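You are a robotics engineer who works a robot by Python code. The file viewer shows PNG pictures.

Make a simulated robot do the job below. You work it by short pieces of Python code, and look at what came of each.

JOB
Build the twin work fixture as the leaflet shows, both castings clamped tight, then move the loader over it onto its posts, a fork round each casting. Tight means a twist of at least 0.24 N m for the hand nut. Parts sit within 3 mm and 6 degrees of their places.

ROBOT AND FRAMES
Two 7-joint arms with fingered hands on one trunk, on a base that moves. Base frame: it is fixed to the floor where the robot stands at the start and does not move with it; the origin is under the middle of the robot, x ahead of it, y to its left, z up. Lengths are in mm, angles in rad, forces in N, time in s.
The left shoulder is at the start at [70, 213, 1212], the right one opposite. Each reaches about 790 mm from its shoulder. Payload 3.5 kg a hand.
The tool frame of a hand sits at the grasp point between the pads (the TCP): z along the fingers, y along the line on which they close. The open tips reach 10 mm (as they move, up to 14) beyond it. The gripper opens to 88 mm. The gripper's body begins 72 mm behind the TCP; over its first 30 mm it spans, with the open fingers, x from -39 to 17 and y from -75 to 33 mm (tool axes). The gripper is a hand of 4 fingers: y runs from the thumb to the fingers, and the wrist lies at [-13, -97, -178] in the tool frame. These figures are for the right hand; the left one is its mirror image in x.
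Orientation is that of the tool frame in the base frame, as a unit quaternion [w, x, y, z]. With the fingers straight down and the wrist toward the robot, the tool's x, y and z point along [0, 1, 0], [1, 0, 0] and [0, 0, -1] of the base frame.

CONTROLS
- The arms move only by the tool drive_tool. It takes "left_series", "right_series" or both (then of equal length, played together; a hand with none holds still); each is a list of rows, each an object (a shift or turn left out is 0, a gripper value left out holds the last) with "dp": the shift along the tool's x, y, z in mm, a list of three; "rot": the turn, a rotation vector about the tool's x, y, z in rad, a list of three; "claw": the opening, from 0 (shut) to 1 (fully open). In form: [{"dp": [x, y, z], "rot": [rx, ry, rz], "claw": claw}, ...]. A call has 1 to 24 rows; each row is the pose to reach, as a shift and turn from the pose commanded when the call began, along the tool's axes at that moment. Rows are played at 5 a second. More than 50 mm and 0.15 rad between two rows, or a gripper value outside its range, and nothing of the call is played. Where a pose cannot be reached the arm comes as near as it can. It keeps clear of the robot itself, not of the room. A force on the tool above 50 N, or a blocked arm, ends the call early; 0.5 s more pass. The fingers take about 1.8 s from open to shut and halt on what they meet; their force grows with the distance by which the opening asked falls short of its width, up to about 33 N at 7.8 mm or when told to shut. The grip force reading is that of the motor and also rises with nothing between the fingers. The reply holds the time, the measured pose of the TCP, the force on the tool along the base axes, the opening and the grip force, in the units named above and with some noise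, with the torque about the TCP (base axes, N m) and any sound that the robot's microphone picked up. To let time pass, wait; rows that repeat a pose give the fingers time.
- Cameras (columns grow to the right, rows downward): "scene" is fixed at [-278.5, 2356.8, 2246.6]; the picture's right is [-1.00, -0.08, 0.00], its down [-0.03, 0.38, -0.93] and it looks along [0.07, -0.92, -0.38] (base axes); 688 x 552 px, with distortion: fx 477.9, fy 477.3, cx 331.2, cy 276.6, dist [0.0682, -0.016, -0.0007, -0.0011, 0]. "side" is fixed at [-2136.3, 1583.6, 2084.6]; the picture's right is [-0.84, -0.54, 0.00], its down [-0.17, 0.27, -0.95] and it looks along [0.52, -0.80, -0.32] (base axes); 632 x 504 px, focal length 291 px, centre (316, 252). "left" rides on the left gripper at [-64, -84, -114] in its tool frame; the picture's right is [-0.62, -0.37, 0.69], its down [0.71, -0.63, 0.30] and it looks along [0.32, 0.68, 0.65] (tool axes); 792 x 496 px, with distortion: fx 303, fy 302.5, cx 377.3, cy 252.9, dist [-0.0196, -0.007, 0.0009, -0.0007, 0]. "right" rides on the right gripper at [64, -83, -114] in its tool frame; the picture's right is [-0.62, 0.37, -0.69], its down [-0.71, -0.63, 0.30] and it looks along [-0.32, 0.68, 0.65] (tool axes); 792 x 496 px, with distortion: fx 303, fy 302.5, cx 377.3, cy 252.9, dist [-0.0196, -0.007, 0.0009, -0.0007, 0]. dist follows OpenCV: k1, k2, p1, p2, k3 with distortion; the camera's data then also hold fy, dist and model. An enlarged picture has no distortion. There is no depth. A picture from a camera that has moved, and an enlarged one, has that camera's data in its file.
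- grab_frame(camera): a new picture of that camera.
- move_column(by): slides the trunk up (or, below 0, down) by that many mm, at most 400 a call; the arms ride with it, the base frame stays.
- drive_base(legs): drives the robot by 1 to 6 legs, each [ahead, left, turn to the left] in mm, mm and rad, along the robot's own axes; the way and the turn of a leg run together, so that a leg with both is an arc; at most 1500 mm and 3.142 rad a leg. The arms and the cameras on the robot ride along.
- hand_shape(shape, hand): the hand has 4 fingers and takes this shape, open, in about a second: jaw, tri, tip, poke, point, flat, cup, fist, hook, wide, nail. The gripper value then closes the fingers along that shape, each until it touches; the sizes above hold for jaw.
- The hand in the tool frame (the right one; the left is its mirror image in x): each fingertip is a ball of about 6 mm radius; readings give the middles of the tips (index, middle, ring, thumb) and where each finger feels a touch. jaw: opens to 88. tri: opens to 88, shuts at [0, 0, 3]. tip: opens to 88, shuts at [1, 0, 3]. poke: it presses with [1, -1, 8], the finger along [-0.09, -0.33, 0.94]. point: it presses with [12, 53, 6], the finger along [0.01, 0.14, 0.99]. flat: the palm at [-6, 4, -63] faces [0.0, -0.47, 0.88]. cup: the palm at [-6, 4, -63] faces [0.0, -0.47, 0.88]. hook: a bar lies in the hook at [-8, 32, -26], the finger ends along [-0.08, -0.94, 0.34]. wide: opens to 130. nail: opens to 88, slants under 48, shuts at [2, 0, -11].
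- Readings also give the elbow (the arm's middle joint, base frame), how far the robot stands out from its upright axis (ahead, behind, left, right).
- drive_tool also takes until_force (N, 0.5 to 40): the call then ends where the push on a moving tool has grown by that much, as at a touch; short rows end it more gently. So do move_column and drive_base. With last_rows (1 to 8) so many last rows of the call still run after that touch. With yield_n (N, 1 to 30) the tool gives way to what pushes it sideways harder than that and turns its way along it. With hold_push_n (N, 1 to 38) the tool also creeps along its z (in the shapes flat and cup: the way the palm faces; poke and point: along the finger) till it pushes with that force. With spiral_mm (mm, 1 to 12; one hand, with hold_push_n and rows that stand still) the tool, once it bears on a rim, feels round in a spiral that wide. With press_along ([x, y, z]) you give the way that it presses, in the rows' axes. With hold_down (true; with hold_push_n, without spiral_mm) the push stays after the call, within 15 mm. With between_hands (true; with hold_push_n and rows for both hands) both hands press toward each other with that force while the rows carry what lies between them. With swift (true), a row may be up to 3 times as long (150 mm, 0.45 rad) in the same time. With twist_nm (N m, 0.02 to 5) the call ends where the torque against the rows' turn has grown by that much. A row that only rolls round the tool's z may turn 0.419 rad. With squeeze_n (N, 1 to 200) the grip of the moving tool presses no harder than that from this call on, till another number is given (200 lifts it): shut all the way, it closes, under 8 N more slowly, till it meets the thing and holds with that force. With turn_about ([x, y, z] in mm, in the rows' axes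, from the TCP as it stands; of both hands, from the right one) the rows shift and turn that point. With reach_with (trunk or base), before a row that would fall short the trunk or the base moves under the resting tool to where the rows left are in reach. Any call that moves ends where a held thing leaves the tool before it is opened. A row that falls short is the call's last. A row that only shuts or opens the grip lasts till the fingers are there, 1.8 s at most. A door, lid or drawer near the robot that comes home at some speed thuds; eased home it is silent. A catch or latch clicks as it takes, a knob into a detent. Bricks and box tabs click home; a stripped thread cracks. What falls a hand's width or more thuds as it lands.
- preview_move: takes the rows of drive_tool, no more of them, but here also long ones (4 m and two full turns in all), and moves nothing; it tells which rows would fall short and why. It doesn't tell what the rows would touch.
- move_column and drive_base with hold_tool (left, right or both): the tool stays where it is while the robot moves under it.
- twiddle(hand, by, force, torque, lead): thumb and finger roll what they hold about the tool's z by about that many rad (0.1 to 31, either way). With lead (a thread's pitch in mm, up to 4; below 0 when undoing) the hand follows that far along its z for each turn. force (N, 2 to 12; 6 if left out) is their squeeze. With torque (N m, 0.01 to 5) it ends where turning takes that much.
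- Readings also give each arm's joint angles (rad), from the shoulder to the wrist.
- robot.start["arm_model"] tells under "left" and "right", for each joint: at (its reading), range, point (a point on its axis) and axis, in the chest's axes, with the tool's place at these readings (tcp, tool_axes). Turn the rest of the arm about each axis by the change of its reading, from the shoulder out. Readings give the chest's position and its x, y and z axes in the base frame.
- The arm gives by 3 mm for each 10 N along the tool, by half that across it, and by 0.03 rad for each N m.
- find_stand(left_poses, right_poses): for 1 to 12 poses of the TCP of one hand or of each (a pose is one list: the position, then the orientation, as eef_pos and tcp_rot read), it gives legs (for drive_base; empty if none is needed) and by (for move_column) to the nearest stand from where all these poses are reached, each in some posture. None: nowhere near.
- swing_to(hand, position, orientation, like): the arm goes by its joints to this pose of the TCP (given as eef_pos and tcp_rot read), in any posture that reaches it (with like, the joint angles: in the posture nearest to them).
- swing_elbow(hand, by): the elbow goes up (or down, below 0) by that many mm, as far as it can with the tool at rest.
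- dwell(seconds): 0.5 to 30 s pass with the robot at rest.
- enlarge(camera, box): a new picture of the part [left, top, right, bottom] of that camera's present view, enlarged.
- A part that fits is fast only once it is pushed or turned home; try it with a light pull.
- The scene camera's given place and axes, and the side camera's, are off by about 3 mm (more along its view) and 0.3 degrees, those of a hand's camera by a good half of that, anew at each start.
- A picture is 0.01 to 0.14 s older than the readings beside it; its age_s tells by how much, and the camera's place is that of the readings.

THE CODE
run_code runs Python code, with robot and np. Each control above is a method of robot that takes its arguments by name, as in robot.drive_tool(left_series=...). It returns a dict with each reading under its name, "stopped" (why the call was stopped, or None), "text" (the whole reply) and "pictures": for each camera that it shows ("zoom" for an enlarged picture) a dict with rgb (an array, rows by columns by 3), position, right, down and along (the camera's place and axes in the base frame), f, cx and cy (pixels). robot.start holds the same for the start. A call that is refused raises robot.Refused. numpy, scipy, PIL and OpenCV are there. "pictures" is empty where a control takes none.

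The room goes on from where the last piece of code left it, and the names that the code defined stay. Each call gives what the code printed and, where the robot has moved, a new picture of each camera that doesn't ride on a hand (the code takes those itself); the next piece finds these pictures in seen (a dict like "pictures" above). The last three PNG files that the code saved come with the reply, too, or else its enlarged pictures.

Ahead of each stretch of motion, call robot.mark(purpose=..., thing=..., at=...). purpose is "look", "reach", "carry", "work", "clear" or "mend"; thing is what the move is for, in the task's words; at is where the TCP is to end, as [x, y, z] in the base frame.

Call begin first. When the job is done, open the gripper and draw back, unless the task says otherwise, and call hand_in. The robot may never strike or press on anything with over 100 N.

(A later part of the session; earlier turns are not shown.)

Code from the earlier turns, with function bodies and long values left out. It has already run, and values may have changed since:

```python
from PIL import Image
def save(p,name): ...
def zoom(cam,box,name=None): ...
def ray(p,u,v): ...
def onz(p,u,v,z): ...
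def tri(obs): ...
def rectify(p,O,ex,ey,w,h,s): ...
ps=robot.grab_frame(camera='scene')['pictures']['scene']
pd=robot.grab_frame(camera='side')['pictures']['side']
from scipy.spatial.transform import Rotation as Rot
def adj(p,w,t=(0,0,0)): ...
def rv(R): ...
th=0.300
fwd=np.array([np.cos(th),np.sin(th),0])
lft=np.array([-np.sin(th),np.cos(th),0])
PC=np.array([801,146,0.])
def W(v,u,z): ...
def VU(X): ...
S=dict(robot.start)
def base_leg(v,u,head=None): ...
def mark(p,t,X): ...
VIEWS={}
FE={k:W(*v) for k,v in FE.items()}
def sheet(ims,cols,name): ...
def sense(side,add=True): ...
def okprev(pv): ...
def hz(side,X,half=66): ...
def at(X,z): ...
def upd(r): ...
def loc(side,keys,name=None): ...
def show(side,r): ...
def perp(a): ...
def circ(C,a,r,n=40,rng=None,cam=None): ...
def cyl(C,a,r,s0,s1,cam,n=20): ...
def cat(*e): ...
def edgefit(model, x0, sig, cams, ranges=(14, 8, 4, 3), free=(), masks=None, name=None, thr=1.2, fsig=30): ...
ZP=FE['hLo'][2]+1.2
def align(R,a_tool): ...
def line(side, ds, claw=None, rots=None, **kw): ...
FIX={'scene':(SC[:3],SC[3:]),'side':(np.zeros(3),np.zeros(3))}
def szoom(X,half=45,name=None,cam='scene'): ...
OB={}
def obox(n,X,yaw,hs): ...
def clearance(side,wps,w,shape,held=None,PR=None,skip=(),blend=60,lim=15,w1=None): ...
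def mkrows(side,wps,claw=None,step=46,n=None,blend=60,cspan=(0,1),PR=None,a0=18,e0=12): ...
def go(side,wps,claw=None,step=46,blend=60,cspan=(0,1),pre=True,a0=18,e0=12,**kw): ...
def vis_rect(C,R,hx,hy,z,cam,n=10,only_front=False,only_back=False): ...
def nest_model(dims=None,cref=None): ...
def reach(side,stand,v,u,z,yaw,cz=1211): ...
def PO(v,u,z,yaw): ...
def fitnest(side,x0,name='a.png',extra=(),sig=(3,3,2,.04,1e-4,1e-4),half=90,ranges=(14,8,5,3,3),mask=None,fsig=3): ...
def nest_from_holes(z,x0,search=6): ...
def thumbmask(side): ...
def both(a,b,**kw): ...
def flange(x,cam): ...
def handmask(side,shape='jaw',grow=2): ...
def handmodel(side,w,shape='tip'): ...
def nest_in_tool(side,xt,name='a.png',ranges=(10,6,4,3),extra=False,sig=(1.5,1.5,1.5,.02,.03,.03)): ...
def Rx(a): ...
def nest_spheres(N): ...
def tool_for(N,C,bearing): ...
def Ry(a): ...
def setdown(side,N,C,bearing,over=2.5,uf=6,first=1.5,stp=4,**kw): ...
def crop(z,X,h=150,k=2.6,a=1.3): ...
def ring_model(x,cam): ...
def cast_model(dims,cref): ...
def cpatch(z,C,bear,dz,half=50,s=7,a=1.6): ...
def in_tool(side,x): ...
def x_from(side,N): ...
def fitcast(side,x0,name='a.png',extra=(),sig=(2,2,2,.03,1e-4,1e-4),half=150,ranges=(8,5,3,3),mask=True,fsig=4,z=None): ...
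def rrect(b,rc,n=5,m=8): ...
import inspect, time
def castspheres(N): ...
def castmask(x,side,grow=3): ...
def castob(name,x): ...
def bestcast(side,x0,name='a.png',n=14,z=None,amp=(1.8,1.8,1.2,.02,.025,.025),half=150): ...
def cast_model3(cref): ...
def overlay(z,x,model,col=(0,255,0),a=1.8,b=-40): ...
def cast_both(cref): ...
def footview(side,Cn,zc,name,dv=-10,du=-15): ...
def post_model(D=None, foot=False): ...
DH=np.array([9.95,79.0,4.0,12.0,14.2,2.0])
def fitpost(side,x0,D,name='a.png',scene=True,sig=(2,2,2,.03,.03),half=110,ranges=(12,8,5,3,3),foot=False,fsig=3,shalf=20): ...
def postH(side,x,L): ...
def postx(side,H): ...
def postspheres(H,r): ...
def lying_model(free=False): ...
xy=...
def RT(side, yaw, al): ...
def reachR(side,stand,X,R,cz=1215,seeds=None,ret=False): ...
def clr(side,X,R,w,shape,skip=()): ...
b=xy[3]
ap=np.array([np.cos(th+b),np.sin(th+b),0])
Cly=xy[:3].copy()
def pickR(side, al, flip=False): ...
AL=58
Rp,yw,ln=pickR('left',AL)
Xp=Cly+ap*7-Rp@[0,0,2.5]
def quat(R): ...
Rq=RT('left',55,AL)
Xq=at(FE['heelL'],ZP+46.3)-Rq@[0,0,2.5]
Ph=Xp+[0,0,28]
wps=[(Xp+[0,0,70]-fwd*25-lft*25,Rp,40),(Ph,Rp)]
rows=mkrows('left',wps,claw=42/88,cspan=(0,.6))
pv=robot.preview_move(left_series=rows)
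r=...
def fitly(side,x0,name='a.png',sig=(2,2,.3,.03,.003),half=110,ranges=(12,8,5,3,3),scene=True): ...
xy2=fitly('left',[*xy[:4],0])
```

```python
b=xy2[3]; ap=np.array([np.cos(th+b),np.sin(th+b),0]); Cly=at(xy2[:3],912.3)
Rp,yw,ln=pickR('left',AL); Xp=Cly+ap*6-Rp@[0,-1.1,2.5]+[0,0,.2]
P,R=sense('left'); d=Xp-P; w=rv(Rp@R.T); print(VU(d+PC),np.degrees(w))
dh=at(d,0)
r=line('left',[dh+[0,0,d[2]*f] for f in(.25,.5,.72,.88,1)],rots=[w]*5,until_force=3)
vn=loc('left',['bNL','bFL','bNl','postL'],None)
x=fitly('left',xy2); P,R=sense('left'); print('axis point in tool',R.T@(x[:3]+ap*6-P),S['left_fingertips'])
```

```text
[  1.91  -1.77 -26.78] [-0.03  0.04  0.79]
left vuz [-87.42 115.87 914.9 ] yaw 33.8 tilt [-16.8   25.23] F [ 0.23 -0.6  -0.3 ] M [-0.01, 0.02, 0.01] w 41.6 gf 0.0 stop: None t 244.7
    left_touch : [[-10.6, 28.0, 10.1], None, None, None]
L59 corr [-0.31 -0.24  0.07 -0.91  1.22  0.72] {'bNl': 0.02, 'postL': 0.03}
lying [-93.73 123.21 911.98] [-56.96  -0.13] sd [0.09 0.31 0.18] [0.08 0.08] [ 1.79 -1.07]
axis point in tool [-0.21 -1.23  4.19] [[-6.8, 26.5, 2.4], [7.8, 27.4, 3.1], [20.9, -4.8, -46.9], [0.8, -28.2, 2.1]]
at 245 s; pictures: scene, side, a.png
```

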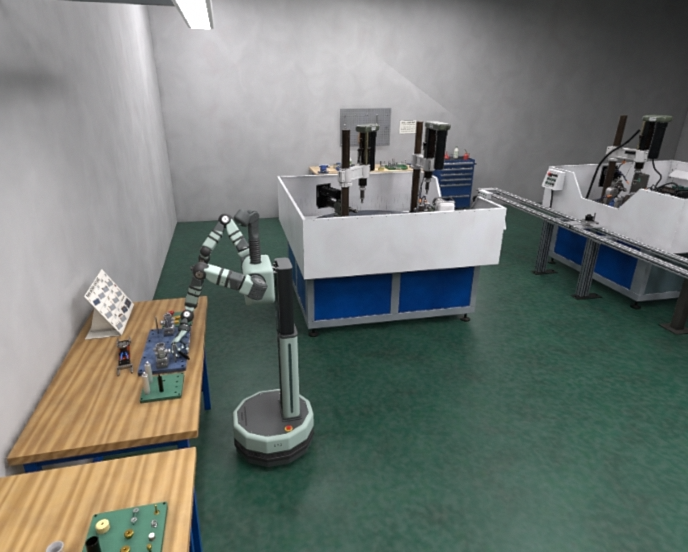

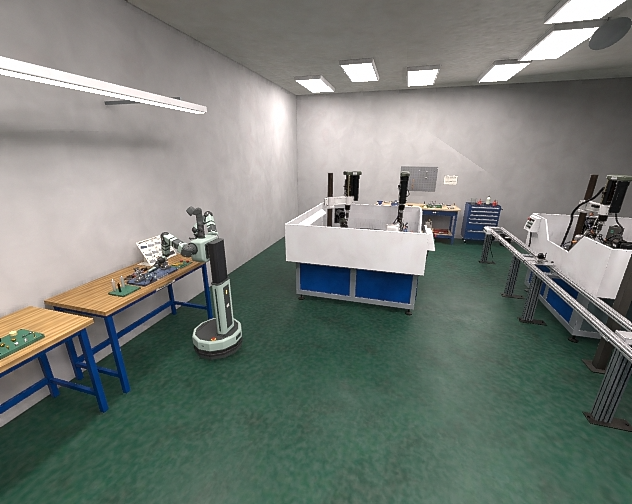

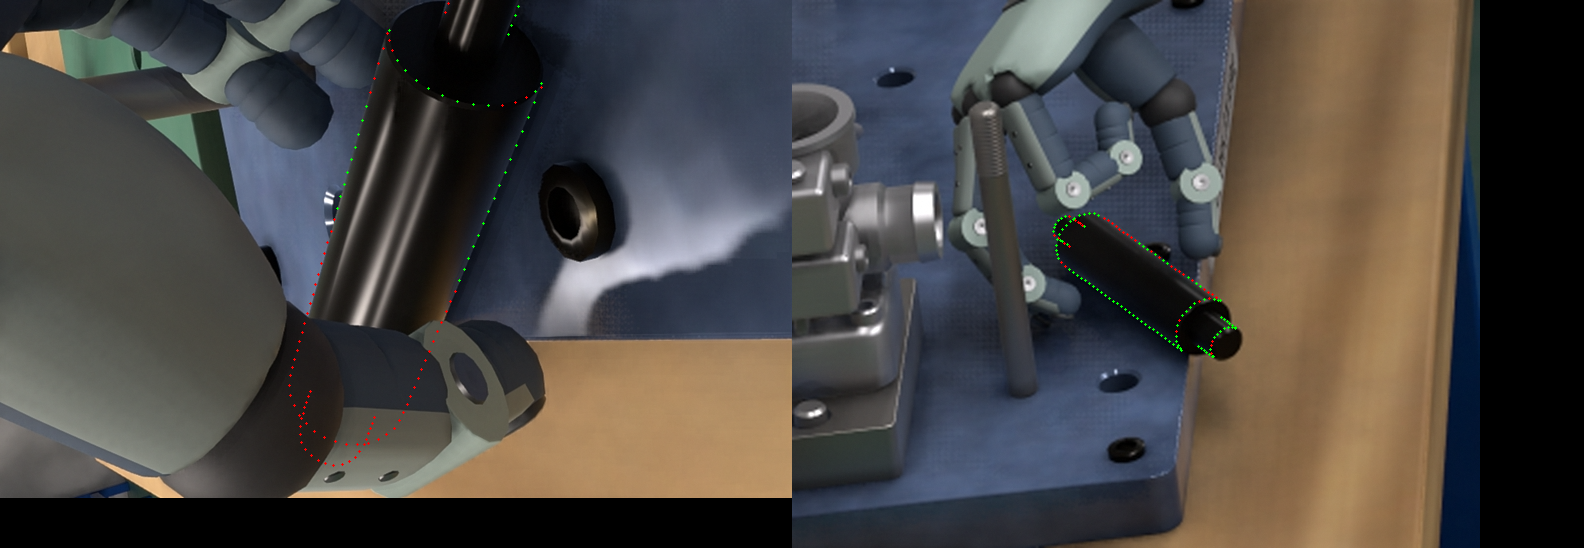

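```python
r=upd(robot.drive_tool(left_series=[{'claw':0.0},{'claw':0.0}],squeeze_n=20)); show('left',r); print(S['left_fingertips'])
vn=loc('left',['bNL','bFL','bNl','postL'],None)
x=fitly('left',x,sig=(2,2,1,.03,.02)); P,R=sense('left'); print('axis point in tool',R.T@(x[:3]+ap*6-P)); xy3=x.copy()
```

```text
left vuz [-87.36 115.78 915.19] yaw 33.8 tilt [-16.82  25.26] F [0.3  0.96 1.7 ] M [-0.04, 0.02, -0.01] w 13.1 gf 14.5 stop: None t 246.7
    left_mean force : [0.25, 0.2, 0.89]
    left_touch : [[-7.3, 8.4, 3.5], [6.7, 7.5, 3.3], None, [-0.7, -11.6, 3.3]]
[[-6.4, 12.0, 2.6], [6.7, 11.1, 2.6], [21.6, -5.8, -50.0], [-0.2, -15.2, 3.2]]
L60 corr [-0.33 -0.19  0.08 -0.63  1.39  0.63] {'bNl': 0.02, 'postL': 0.03}
lying [-93.95 122.6  912.33] [-56.12  -0.15] sd [0.1  0.28 0.16] [0.06 0.06] [1.17 1.28]
axis point in tool [-0.33 -1.46  3.8 ]
at 247 s; pictures: scene, side, a.png
```

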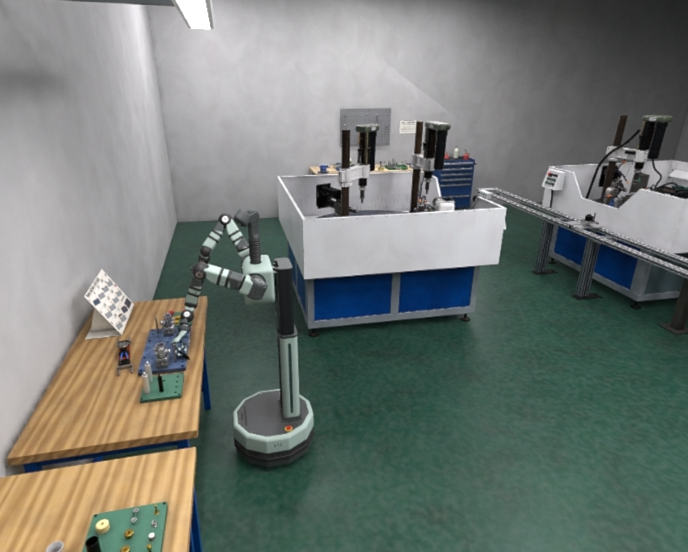

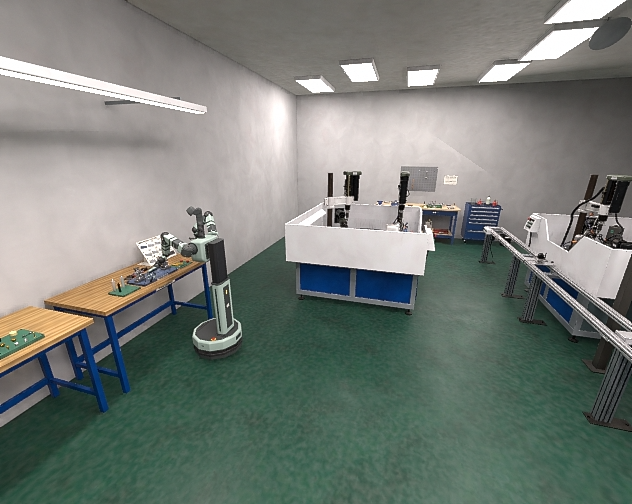

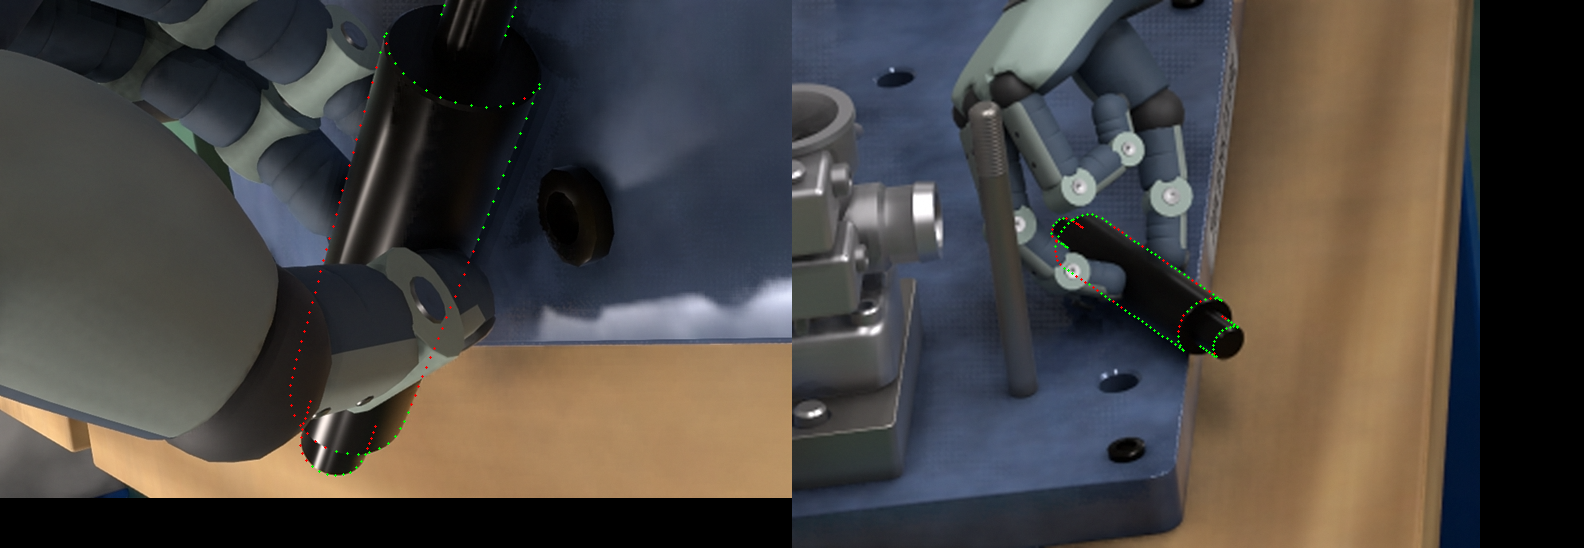

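```python
def lyH(side,x):
    P,R=sense(side); bb=th+x[3]; a=np.array([np.cos(bb)*np.cos(x[4]),np.sin(bb)*np.cos(x[4]),np.sin(x[4])]); at_=R.T@(-a); mid=R.T@(x[:3]-P)
    return dict(a=at_,top=mid-39.3*at_,bot=mid+(39.3+15)*at_,mid=mid)
def fitheld(side,H,D=None,name='a.png',scene=True,half=125,sig=(1.5,1.5,1.5,.03,.03),ranges=(10,6,4,3,3),shalf=18):
    # post in any attitude: x = shift of the body's middle (base frame) and two small turns
    D=DH if D is None else D; r_,L=D[0],D[1]
    P,R=sense(side); a0=-(R@H['a']); M0=P+R@(H['top']+H['a']*L/2); e1,e2=perp(a0)
    def ax(x): a=a0+x[3]*e1+x[4]*e2; return a/np.linalg.norm(a)
    def m(x,cam):
        C=x[:3]; a=ax(x); dc=cam-M0; upv=dc@a0>L/2; e=[cyl(C,a,r_,-L/2+1.5,L/2-1.5,cam,30),cyl(C,a,D[2],L/2+4,L/2+D[3]-1,cam,6)]
        el=abs(dc@a0+L/2)/np.linalg.norm(dc-a0*(dc@a0)); s0=min(12,(r_-6)*el*1.3+2)
        e+=[cyl(C,a,5.95,-L/2-13.5,-L/2-s0-.5,cam,6),circ(C-a*(L/2+14.4),a,5.8,12,rng=(-80,80),cam=cam)]
        e+=[circ(C+a*(L/2-.3),a,r_-.1,24,rng=(-150,150) if upv else (-80,80),cam=cam),circ(C-a*(L/2-.3),a,r_-.1,20,rng=(-80,80),cam=cam),circ(C+a*(L/2+D[3]),a,D[2],10,rng=(-110,110),cam=cam)]
        return cat(*e)
    z=hz(side,M0,half); cams=[z]+([szoom(M0,shalf)] if scene else [])
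    x,sd=edgefit(m,np.array([*M0,0,0]),np.array(sig),cams,ranges=ranges,free=(1,),fsig=3,name=name,thr=.7,masks=[handmask(side,grow=1)(z),None][:len(cams)])
    a=ax(x); at_=R.T@(-a); mid=R.T@(x[:3]-P); H2=dict(a=at_,top=mid-L/2*at_,bot=mid+(L/2+15)*at_,mid=mid)
    print('mid',VU(x[:3]),'axis(v,u,z)',VU(a+PC),'foot',VU(P+R@H2['bot']),'| in tool: mid',mid,'d',R.T@(x[:3]-M0),'turn deg',np.degrees(np.cross(H['a'],at_)),'sd',sd[:3],np.degrees(sd[3:]),edgefit.off[1:].ravel())
    return H2
H=lyH('left',xy3); print(H)
OB.pop('lying')
P,R=sense('left'); P1=W(-62,80,932)
wps=[(P+[0,0,10],R,6),(P1,R)]
clearance('left',wps,14,'tri',held=postspheres(H,10),lim=25)
r=go('left',wps,step=9,a0=2,e0=3); print(S['left_fingertips'])
vn=loc('left',['bNL','bFL','bNl','bFl','postL','heelL','postR'],None)
H2=fitheld('left',H)
```

```text
{'a': array([ 0.85, -0.  ,  0.53]), 'top': array([-28.62,  -1.38, -13.76]), 'bot': array([50.88, -1.53, 35.63]), 'mid': array([ 4.76, -1.45,  6.98])}
clearance {'studL': (16.4, '0%', [24, 31, -28]), 'plate': (-0.0, '0%', 'held'), 'bench': (24.3, '0%', 'held'), 'castL_spg': (21.8, '0%', [24, 31, -39])}
left vuz [-60.42  78.85 931.46] yaw 33.8 tilt [-16.92  25.2 ] F [ 0.4   0.29 -1.5 ] M [0.01, 0.0, 0.02] w 12.0 gf 19.7 stop: None t 249.6
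    left_touch : [[-7.0, 9.1, 3.2], [2.7, 7.9, 8.4], None, [-0.5, -10.0, 3.6]]
[[-6.4, 12.0, 2.6], [7.4, 10.2, 3.9], [21.1, -2.7, -55.1], [0.3, -14.2, 1.7]]
L61 corr [ 0.04 -0.36  0.08 -0.92  1.71  0.2 ] {'bNl': 0.02, 'bFl': 0.1, 'postL': 0.13}
mid [-66.79  85.37 928.77] axis(v,u,z) [ 0.54 -0.84  0.01] foot [-96.46 131.08 928.22] | in tool: mid [ 4.29 -1.08  7.05] d [-0.64  0.36 -0.03] turn deg [-0.5  -0.74  0.8 ] sd [0.09 0.29 0.18] [0.07 0.07] [0.13 1.98]
at 250 s; pictures: scene, side, a.png
```

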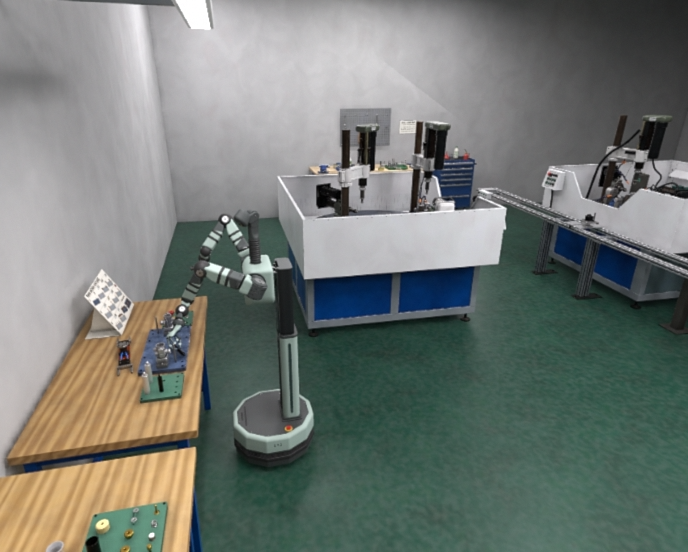

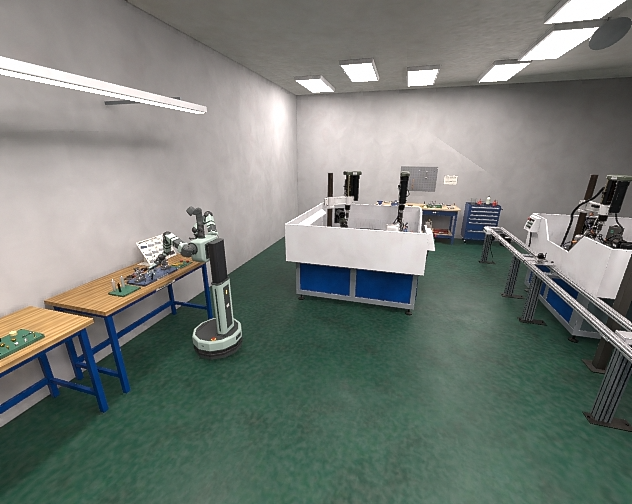

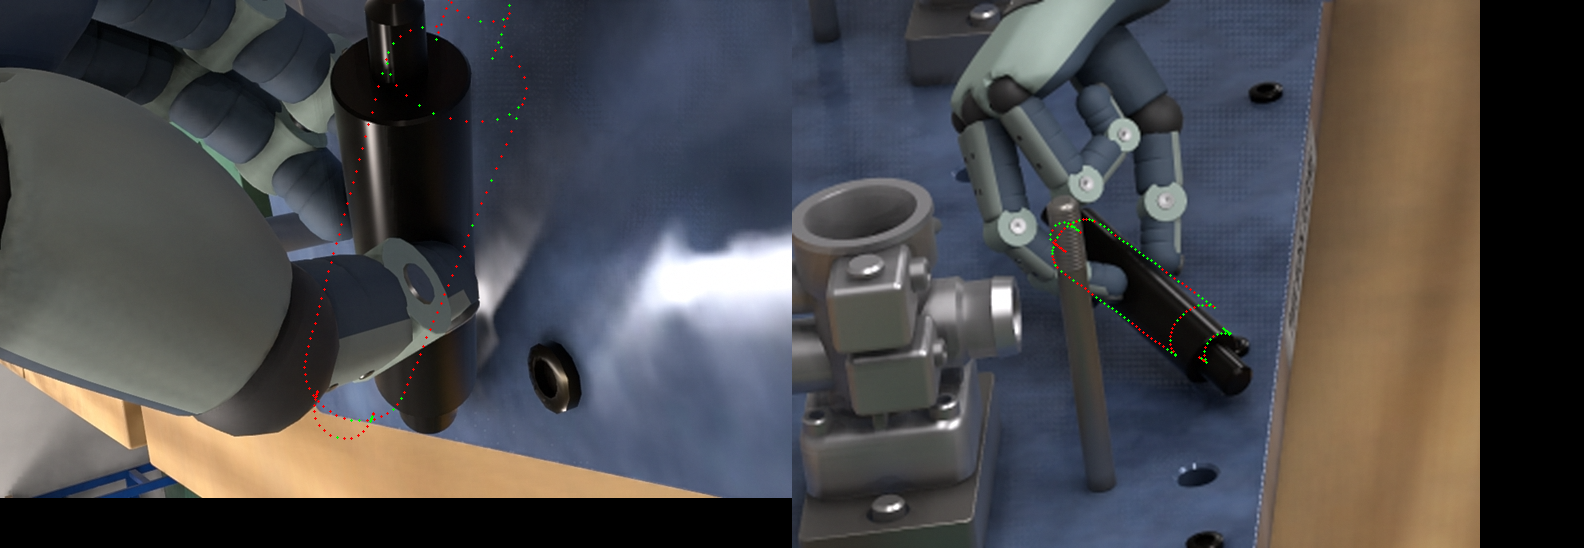

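```python
def rotH(H,deg,piv=np.array([0,-1.2,3.5])):
    Q=Rot.from_rotvec([0,np.radians(deg),0]).as_matrix(); return dict(a=Q@H['a'],**{k:piv+Q@(H[k]-piv) for k in('top','bot','mid')})
def greens(n='/tmp/t.png'):
    im=np.array(Image.open(n)); return int(((im[...,0]==0)&(im[...,1]==255)&(im[...,2]==0)).sum()),im
out=[]
for dg in(-14,-18,-22,-26,-30):
    h=fitheld('left',rotH(H,dg),name='/tmp/t.png',sig=(2,2,2,.06,.06),ranges=(16,10,6,4,3)); g,im=greens(); out.append((g,dg,h,im)); print(dg,g)
g,dg,H2,im=max(out,key=lambda o:o[0]); Image.fromarray(im).save('a.png'); print(H2,np.degrees(np.arctan2(H2['a'][0],H2['a'][2])))
```

```text
mid [-67.29  84.21 927.76] axis(v,u,z) [ 0.56 -0.79  0.25] foot [-98.06 127.01 913.94] | in tool: mid [ 3.17 -2.15  7.55] d [-0.74 -0.7  -0.62] turn deg [ 1.23 -0.85 -1.2 ] sd [0.09 0.27 0.15] [0.04 0.07] [-0.19  2.35]
-14 618
mid [-68.69  86.73 925.52] axis(v,u,z) [ 0.57 -0.77  0.29] foot [-99.64 128.76 909.83] | in tool: mid [ 4.43 -1.91 10.97] d [ 0.85 -0.46  2.54] turn deg [ 1.78  1.1  -1.5 ] sd [0.11 0.3  0.17] [0.05 0.07] [-0.93 -3.93]
-18 687
mid [-67.55  84.89 926.56] axis(v,u,z) [ 0.54 -0.75  0.38] foot [-96.98 125.95 906.1 ] | in tool: mid [ 3.14 -1.99  8.95] d [-0.09 -0.54  0.28] turn deg [ 1.26 -0.21 -0.92] sd [0.11 0.3  0.17] [0.05 0.08] [ 0.25 -0.36]
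-22 619
mid [-66.91  84.69 926.75] axis(v,u,z) [ 0.5  -0.75  0.43] foot [-94.35 125.5  903.26] | in tool: mid [ 2.8  -1.56  8.51] d [-0.06 -0.11 -0.38] turn deg [-0.02  0.32  0.01] sd [0.12 0.35 0.19] [0.05 0.09] [1.3  0.88]
-26 549
mid [-66.57  84.84 926.46] axis(v,u,z) [ 0.49 -0.73  0.49] foot [-93.08 124.37 899.91] | in tool: mid [ 2.59 -1.2   8.72] d [ 0.11  0.25 -0.35] turn deg [-0.08  0.69  0.04] sd [0.11 0.34 0.19] [0.06 0.08] [2.56 0.39]
-30 564
{'a': array([ 0.66, -0.04,  0.75]), 'top': array([-21.59,  -0.24, -18.7 ]), 'bot': array([40.33, -4.21, 51.91]), 'mid': array([ 4.43, -1.91, 10.97])} 41.24963912459972
at 250 s; pictures: t.png, a.png
```

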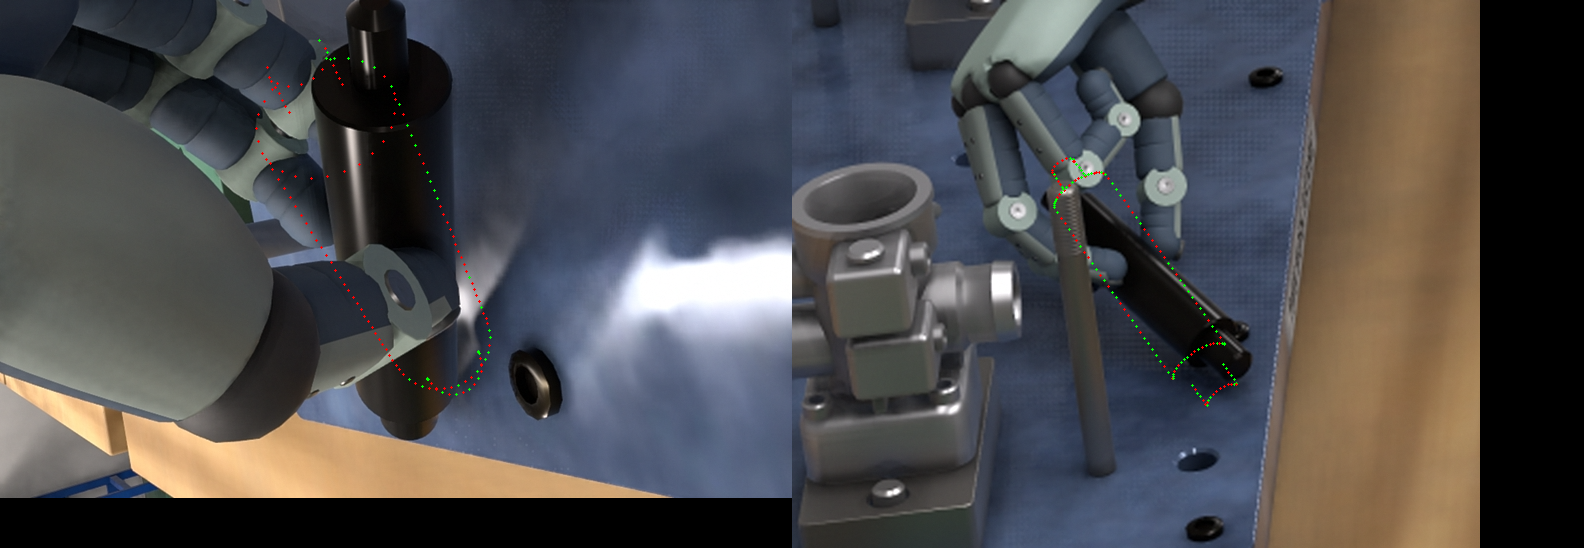

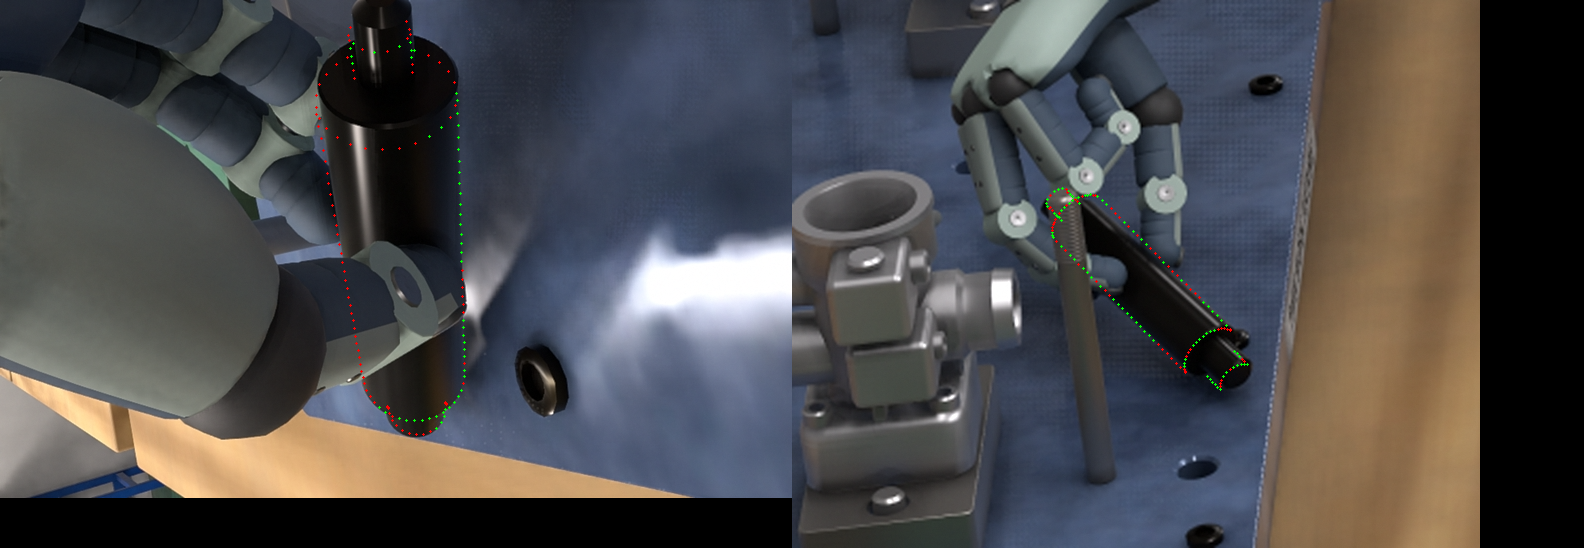

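```python
P,R=sense('left'); h18=rotH(H,-18); M0=P+R@(h18['top']+h18['a']*39.5); z=hz('left',M0,125); zs=szoom(M0,18)
F,e=tri([(z,415,415),(zs,1236-792,373)]); print(VU(F),e)
o,d=ray(z,388,80); s=np.linspace(80,220,1400); pts=o+s[:,None]*d; dd=np.abs(np.linalg.norm(pts-F,axis=1)-93.6); 
cand=[pts[i] for i in range(1,len(s)-1) if dd[i]<dd[i-1] and dd[i]<=dd[i+1]]; print([VU(c) for c in cand])
Tp=cand[0]; a=(F-Tp)/np.linalg.norm(F-Tp); Hm=dict(a=R.T@a,top=R.T@(Tp-P))
H2=fitheld('left',Hm,sig=(2,2,2,.05,.05),ranges=(10,6,4,3,3)); print(H2,np.degrees(np.arctan2(H2['a'][0],H2['a'][2])))
```

```text
[-99.86 125.73 911.97] [0.43, 0.43]
[array([-44.73,  54.36, 936.91])]
mid [-67.35  86.67 925.34] axis(v,u,z) [ 0.6  -0.76  0.26] foot [-100.02  127.87  911.02] | in tool: mid [ 3.65 -0.83 10.71] d [0.68 1.76 1.65] turn deg [ 0.54  0.21 -0.47] sd [0.07 0.22 0.13] [0.04 0.07] [ 0.96 -3.9 ]
{'a': array([ 0.68, -0.08,  0.73]), 'top': array([-23.07,   2.21, -18.23]), 'bot': array([40.51, -5.02, 50.63]), 'mid': array([ 3.65, -0.83, 10.71])} 42.719602315059184
at 250 s; pictures: a.png
```

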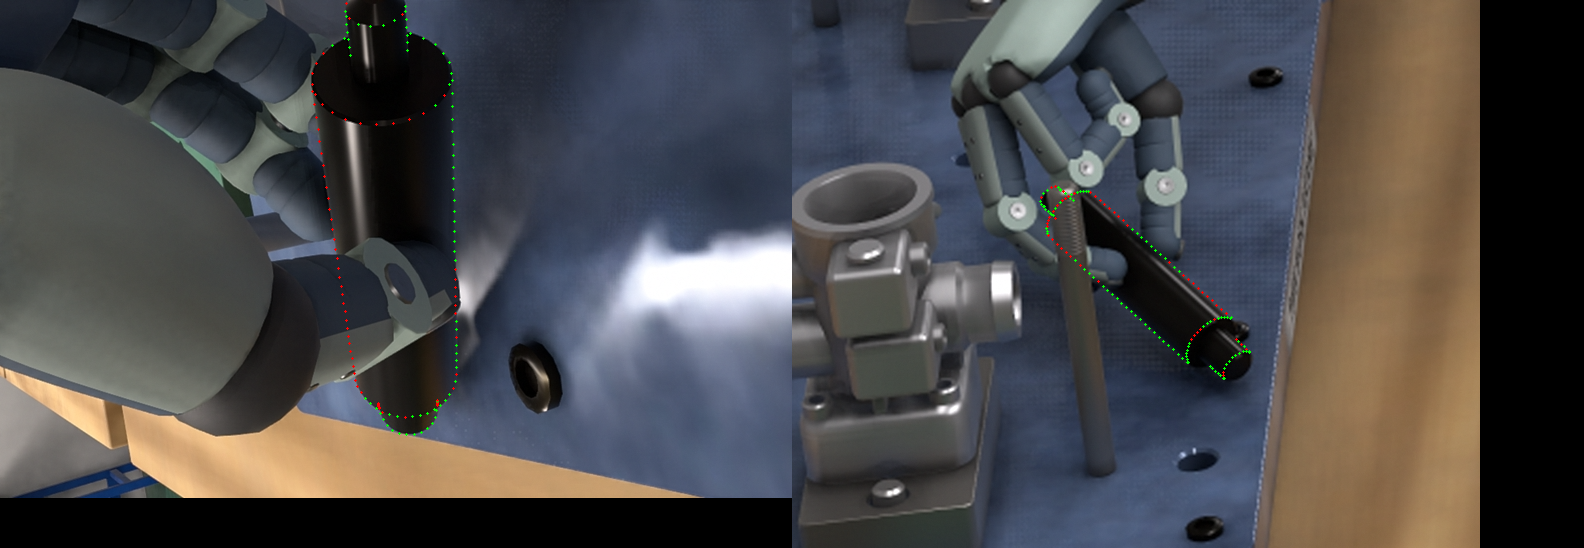

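```python
H=H2
def stand_pose(side,H,foot,yaw):
    al=np.degrees(np.arctan2(abs(H['a'][0]),H['a'][2])); R=align(RT(side,yaw,al),H['a']); return np.array(foot)-R@H['bot'],R
P,R=sense('left'); F0=P+R@H['bot']
F1=W(-72,100,ZP+8); P1,R1=stand_pose('left',H,F1,48)
w=rv(R1@R.T); print(np.degrees(np.linalg.norm(w)))
wps=[]
for f in(.2,.4,.6,.8,1):
    Rf=Rot.from_rotvec(w*f).as_matrix()@R; a=Rf@H['a']; hz_=max(6*np.hypot(a[0],a[1]),10*np.hypot(a[0],a[1])-15*abs(a[2]))
    Ff=at(F0+(F1-F0)*min(1,f*1.6),ZP+8+hz_); wps.append((Ff-Rf@H['bot'],Rf,30))
clearance('left',wps,14,'tri',held=postspheres(H,10),lim=25)
Pq,Rq=stand_pose('left',H,at(FE['heelL'],ZP+6),55); print(clr('left',Pq-[0,0,21],Rq,34,'tri'))
pv=robot.preview_move(left_series=mkrows('left',wps+[(Pq,Rq),(Pq-[0,0,21],Rq)])); print(pv['text'])
print(len(mkrows('left',wps,step=21,a0=4,e0=5)))
```

```text
75.4313231935208
clearance {'plate': (4.3, '0%', 'held'), 'studL': (15.8, '94%', [24, 31, -28])}
(12.1, 'studL')
every row is in reach
left fingertips at the last pose, as now bent (base frame): [[674.0, 291.0, 954.0], [664.0, 293.0, 945.0], [612.0, 293.0, 977.0], [660.0, 268.0, 948.0]]
24
at 250 s; pictures: scene, side
```

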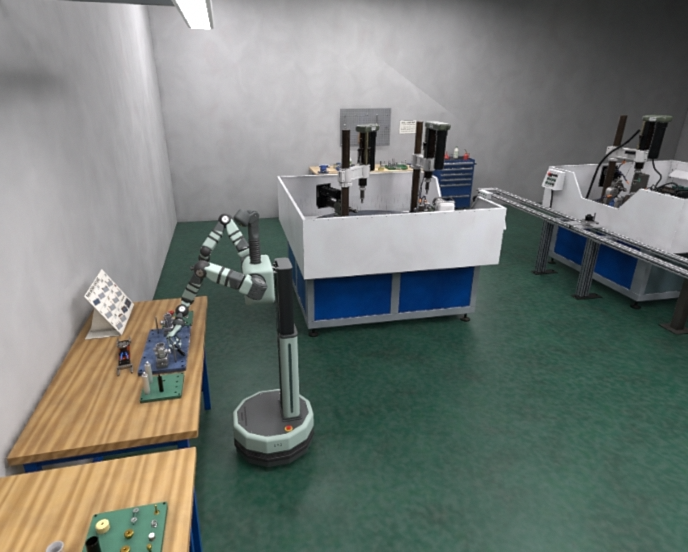

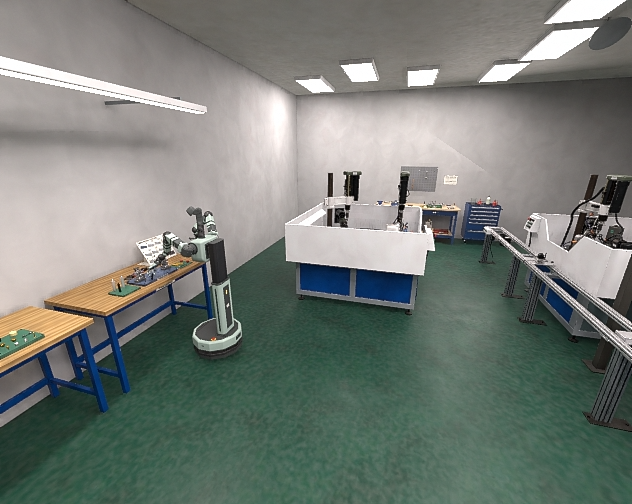

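```python
r=go('left',wps[:2],step=22,a0=5,e0=6); print(S['left_fingertips'])
H2=fitheld('left',H,sig=(2,2,2,.05,.05),ranges=(14,10,6,4,3)); print(np.degrees(np.arctan2(H2['a'][0],H2['a'][2])))
```

```text
left vuz [-53.93  76.65 959.84] yaw 37.6 tilt [-2.58  8.6 ] F [ 0.4   0.61 -0.1 ] M [0.0, -0.01, 0.05] w 0.2 gf 2.5 stop: stopped in row 10 (left hand): the held thing left the tool; the commanded pose is now the measured one t 251.8
    stopped in row 10 (left hand) : the held thing left the tool; the commanded pose is now the measured one
[[-6.7, 7.4, 3.5], [8.4, 2.4, 2.9], [21.6, -5.3, -46.4], [0.5, -5.9, 3.5]]
mid [-57.17  80.96 949.24] axis(v,u,z) [ 0.51 -0.57  0.64] foot [-84.92 112.18 914.23] | in tool: mid [ 3.57 -0.57 11.09] d [-0.08  0.26  0.38] turn deg [ 0.52 -0.95 -0.58] sd [0.06 0.25 0.23] [0.06 0.09] [0.69 0.81]
41.759085471502964
at 252 s; pictures: scene, side, a.png
```

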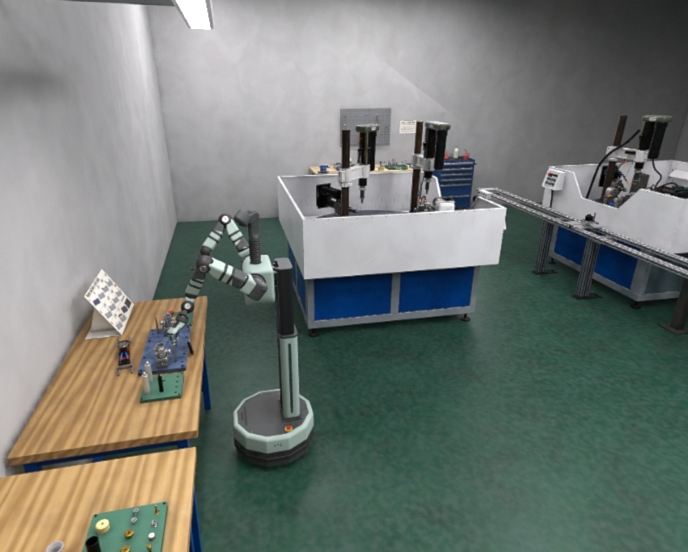

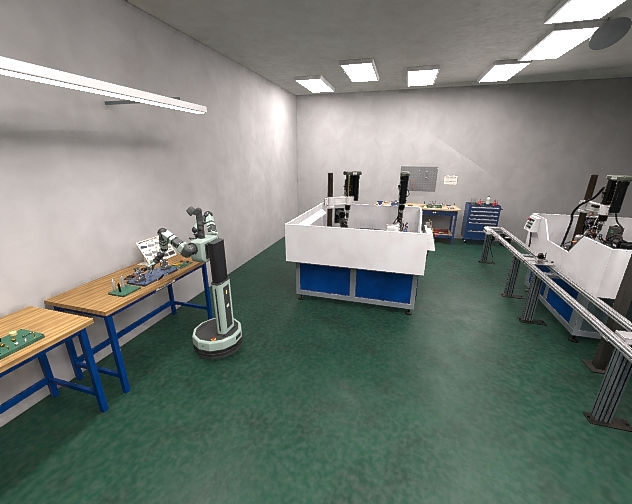

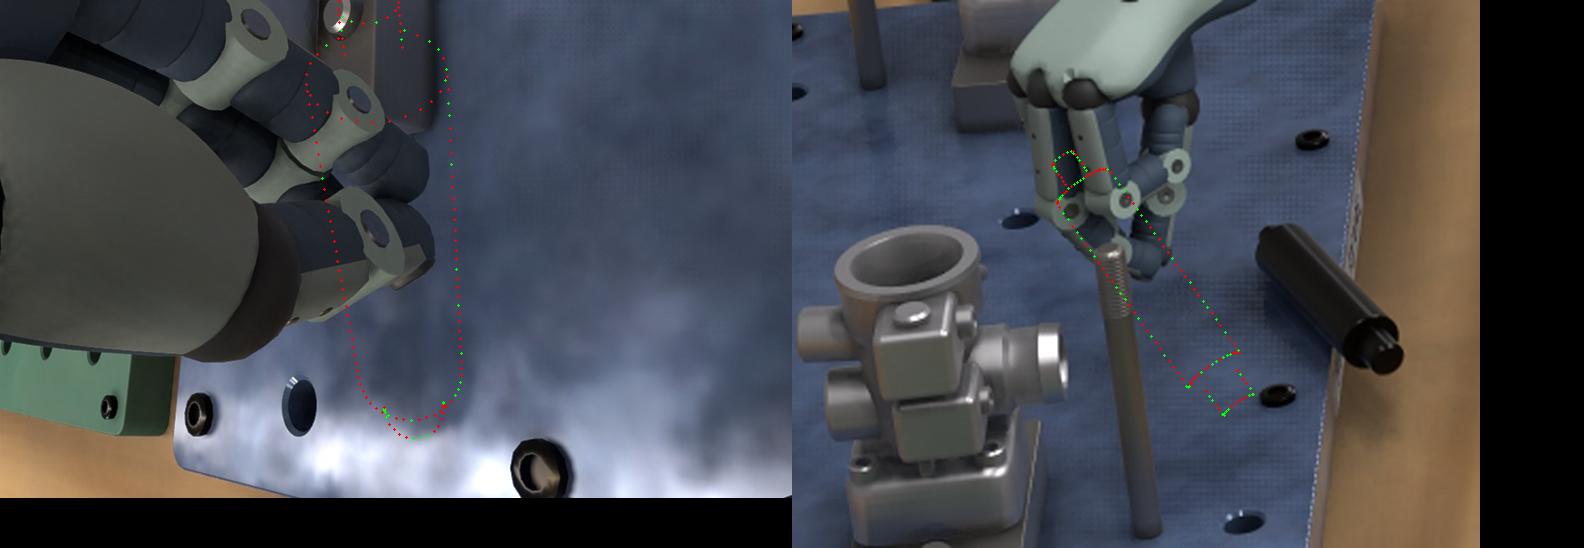

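```python
zs=szoom(W(-105,50,905),22); save(zs,'b.png')
save(robot.grab_frame(camera='left')['pictures']['left'],'a.png')
zd=szoom(W(-105,50,905),18,cam='side'); save(zd,'c.png')
```

```text
at 256 s; pictures: b.png, a.png, c.png
```

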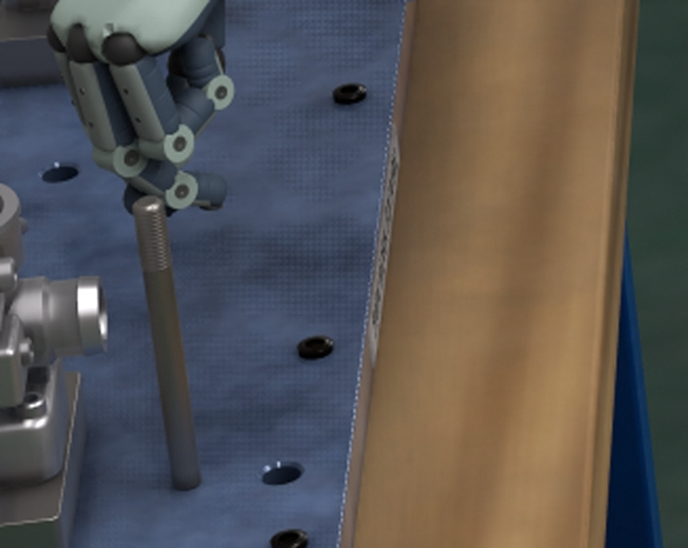

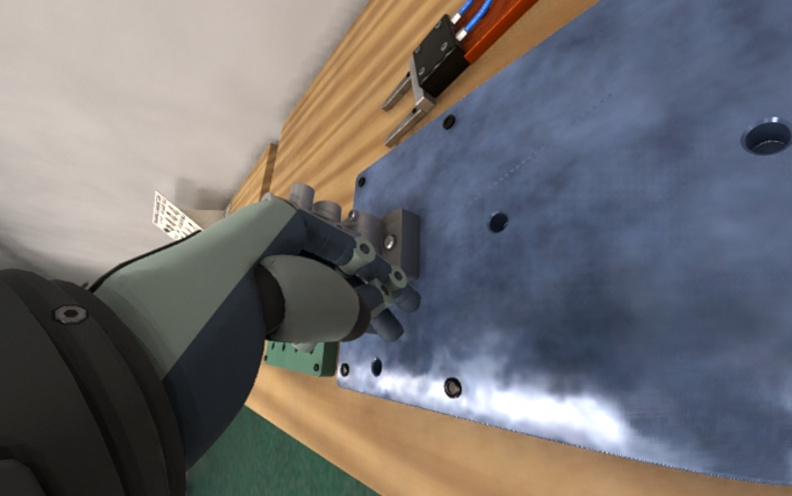

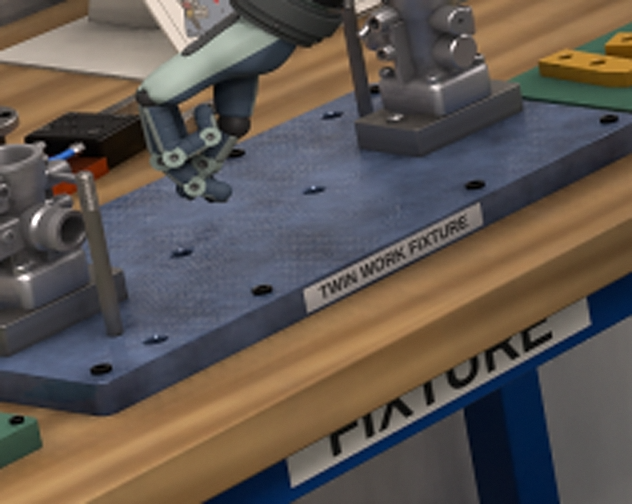

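```python
save(zoom('scene',[150,330,350,490]),'a.png'); save(zoom('side',[130,270,290,398]),'b.png'); save(robot.grab_frame(camera='scene')['pictures']['scene'],'c.png')
```

```text
at 256 s; pictures: a.png, b.png, c.png
```

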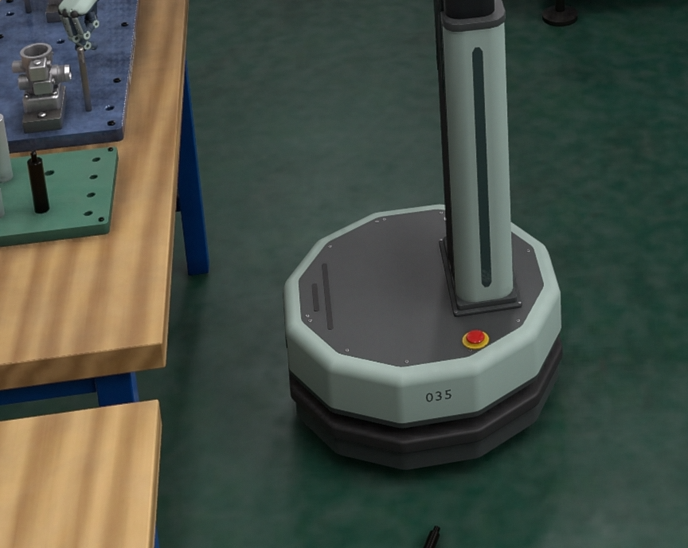

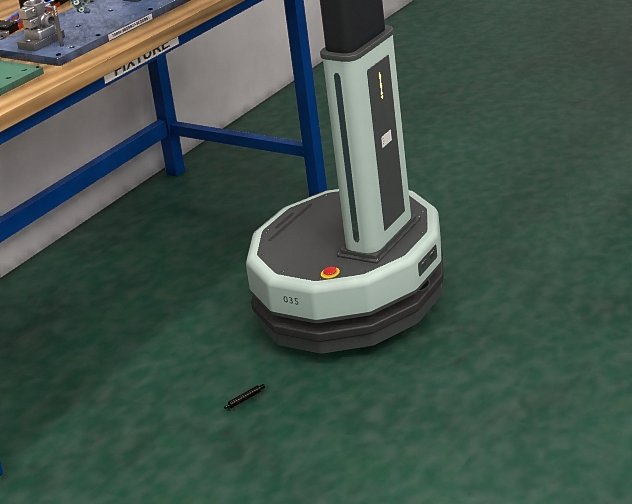

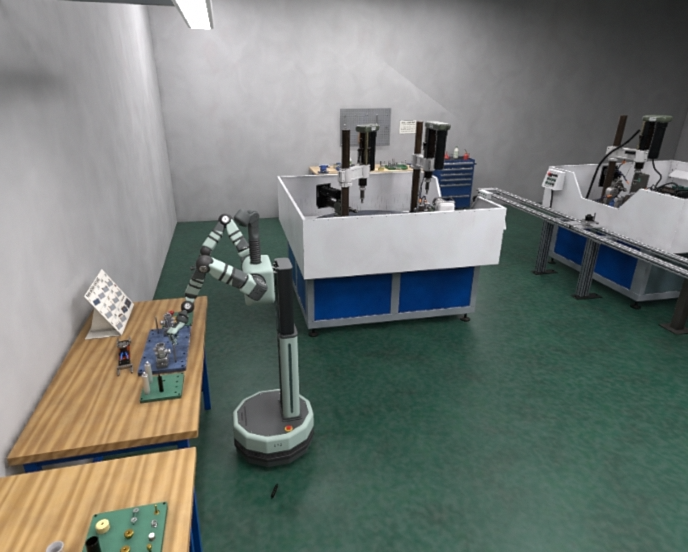

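```python
ps_=adj(ps,*FIX['scene']); pd_=adj(pd,*FIX['side'])
Xa=onz(ps_,274.5,491.5,10); print(VU(Xa))
zs=szoom(Xa,14); zd=szoom(Xa,12,cam='side'); save(zs,'a.png'); save(zd,'b.png')
time.sleep(.5); zs2=szoom(Xa,14); print(np.abs(zs2['rgb'].astype(float)-zs['rgb']).mean())
```

```text
[-521.42  252.06   10.  ]
0.8611370452102076
at 256 s; pictures: a.png, b.png
```

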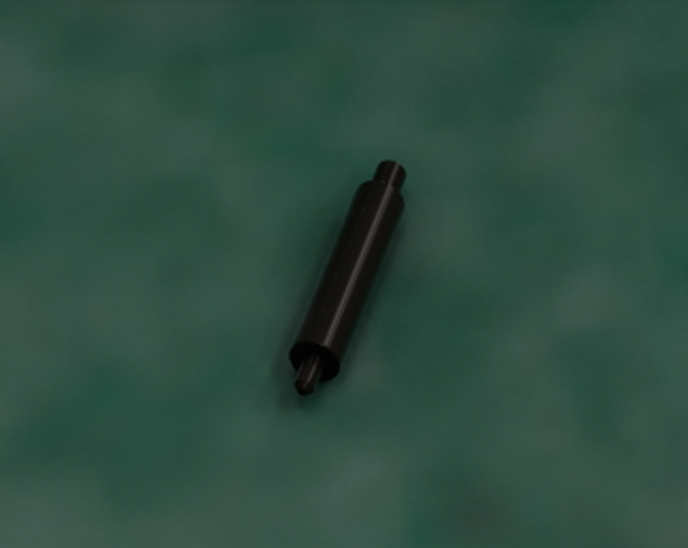

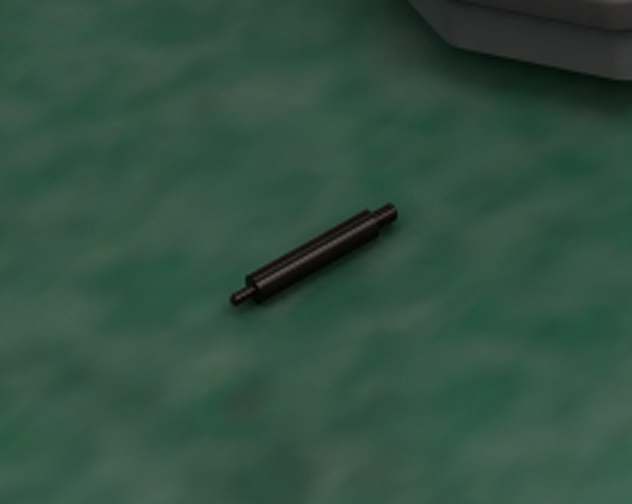

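```python
A,e1=tri([(zs,315,362),(zd,254,288)]); B,e2=tri([(zs,382,198),(zd,372,222)]); print(VU(A),VU(B),e1,e2,np.linalg.norm(A-B))
d=A-B; x0=np.array([*(A+B)/2,np.arctan2(d@lft,d@fwd),0])
xf,sd=edgefit(lying_model(),x0,np.array([4,4,4,.05,.002]),[zs,zd],ranges=(10,6,4,3),free=(1,),fsig=6,name='a.png',thr=.6)
print(VU(xf[:3]),np.degrees(xf[3:]),edgefit.off)
# floor map from the two fixed cameras
fs=adj(robot.grab_frame(camera='scene')['pictures']['scene'],*FIX['scene']); fd=adj(robot.grab_frame(camera='side')['pictures']['side'],*FIX['side'])
ims=[]
for p in(fs,fd):
    im=rectify(p,W(300,1200,0),-lft,-fwd,2400,2400,.3).copy()
    for k in range(0,2401,300): im[::4,min(int(k*.3),719)]=255; im[min(int(k*.3),719),::4]=255
    ims.append(im)
sheet(ims,2,'b.png')
```

```text
[-503.8   288.7    12.59] [-536.87  217.81   13.58] [0.51, 0.51] [0.1, 0.1] 78.23323468380572
[-519.71  250.84    9.87] [65.45 -0.05] [[ 0.    0.  ]
 [-3.55 -0.57]]
at 256 s; pictures: a.png, b.png
```

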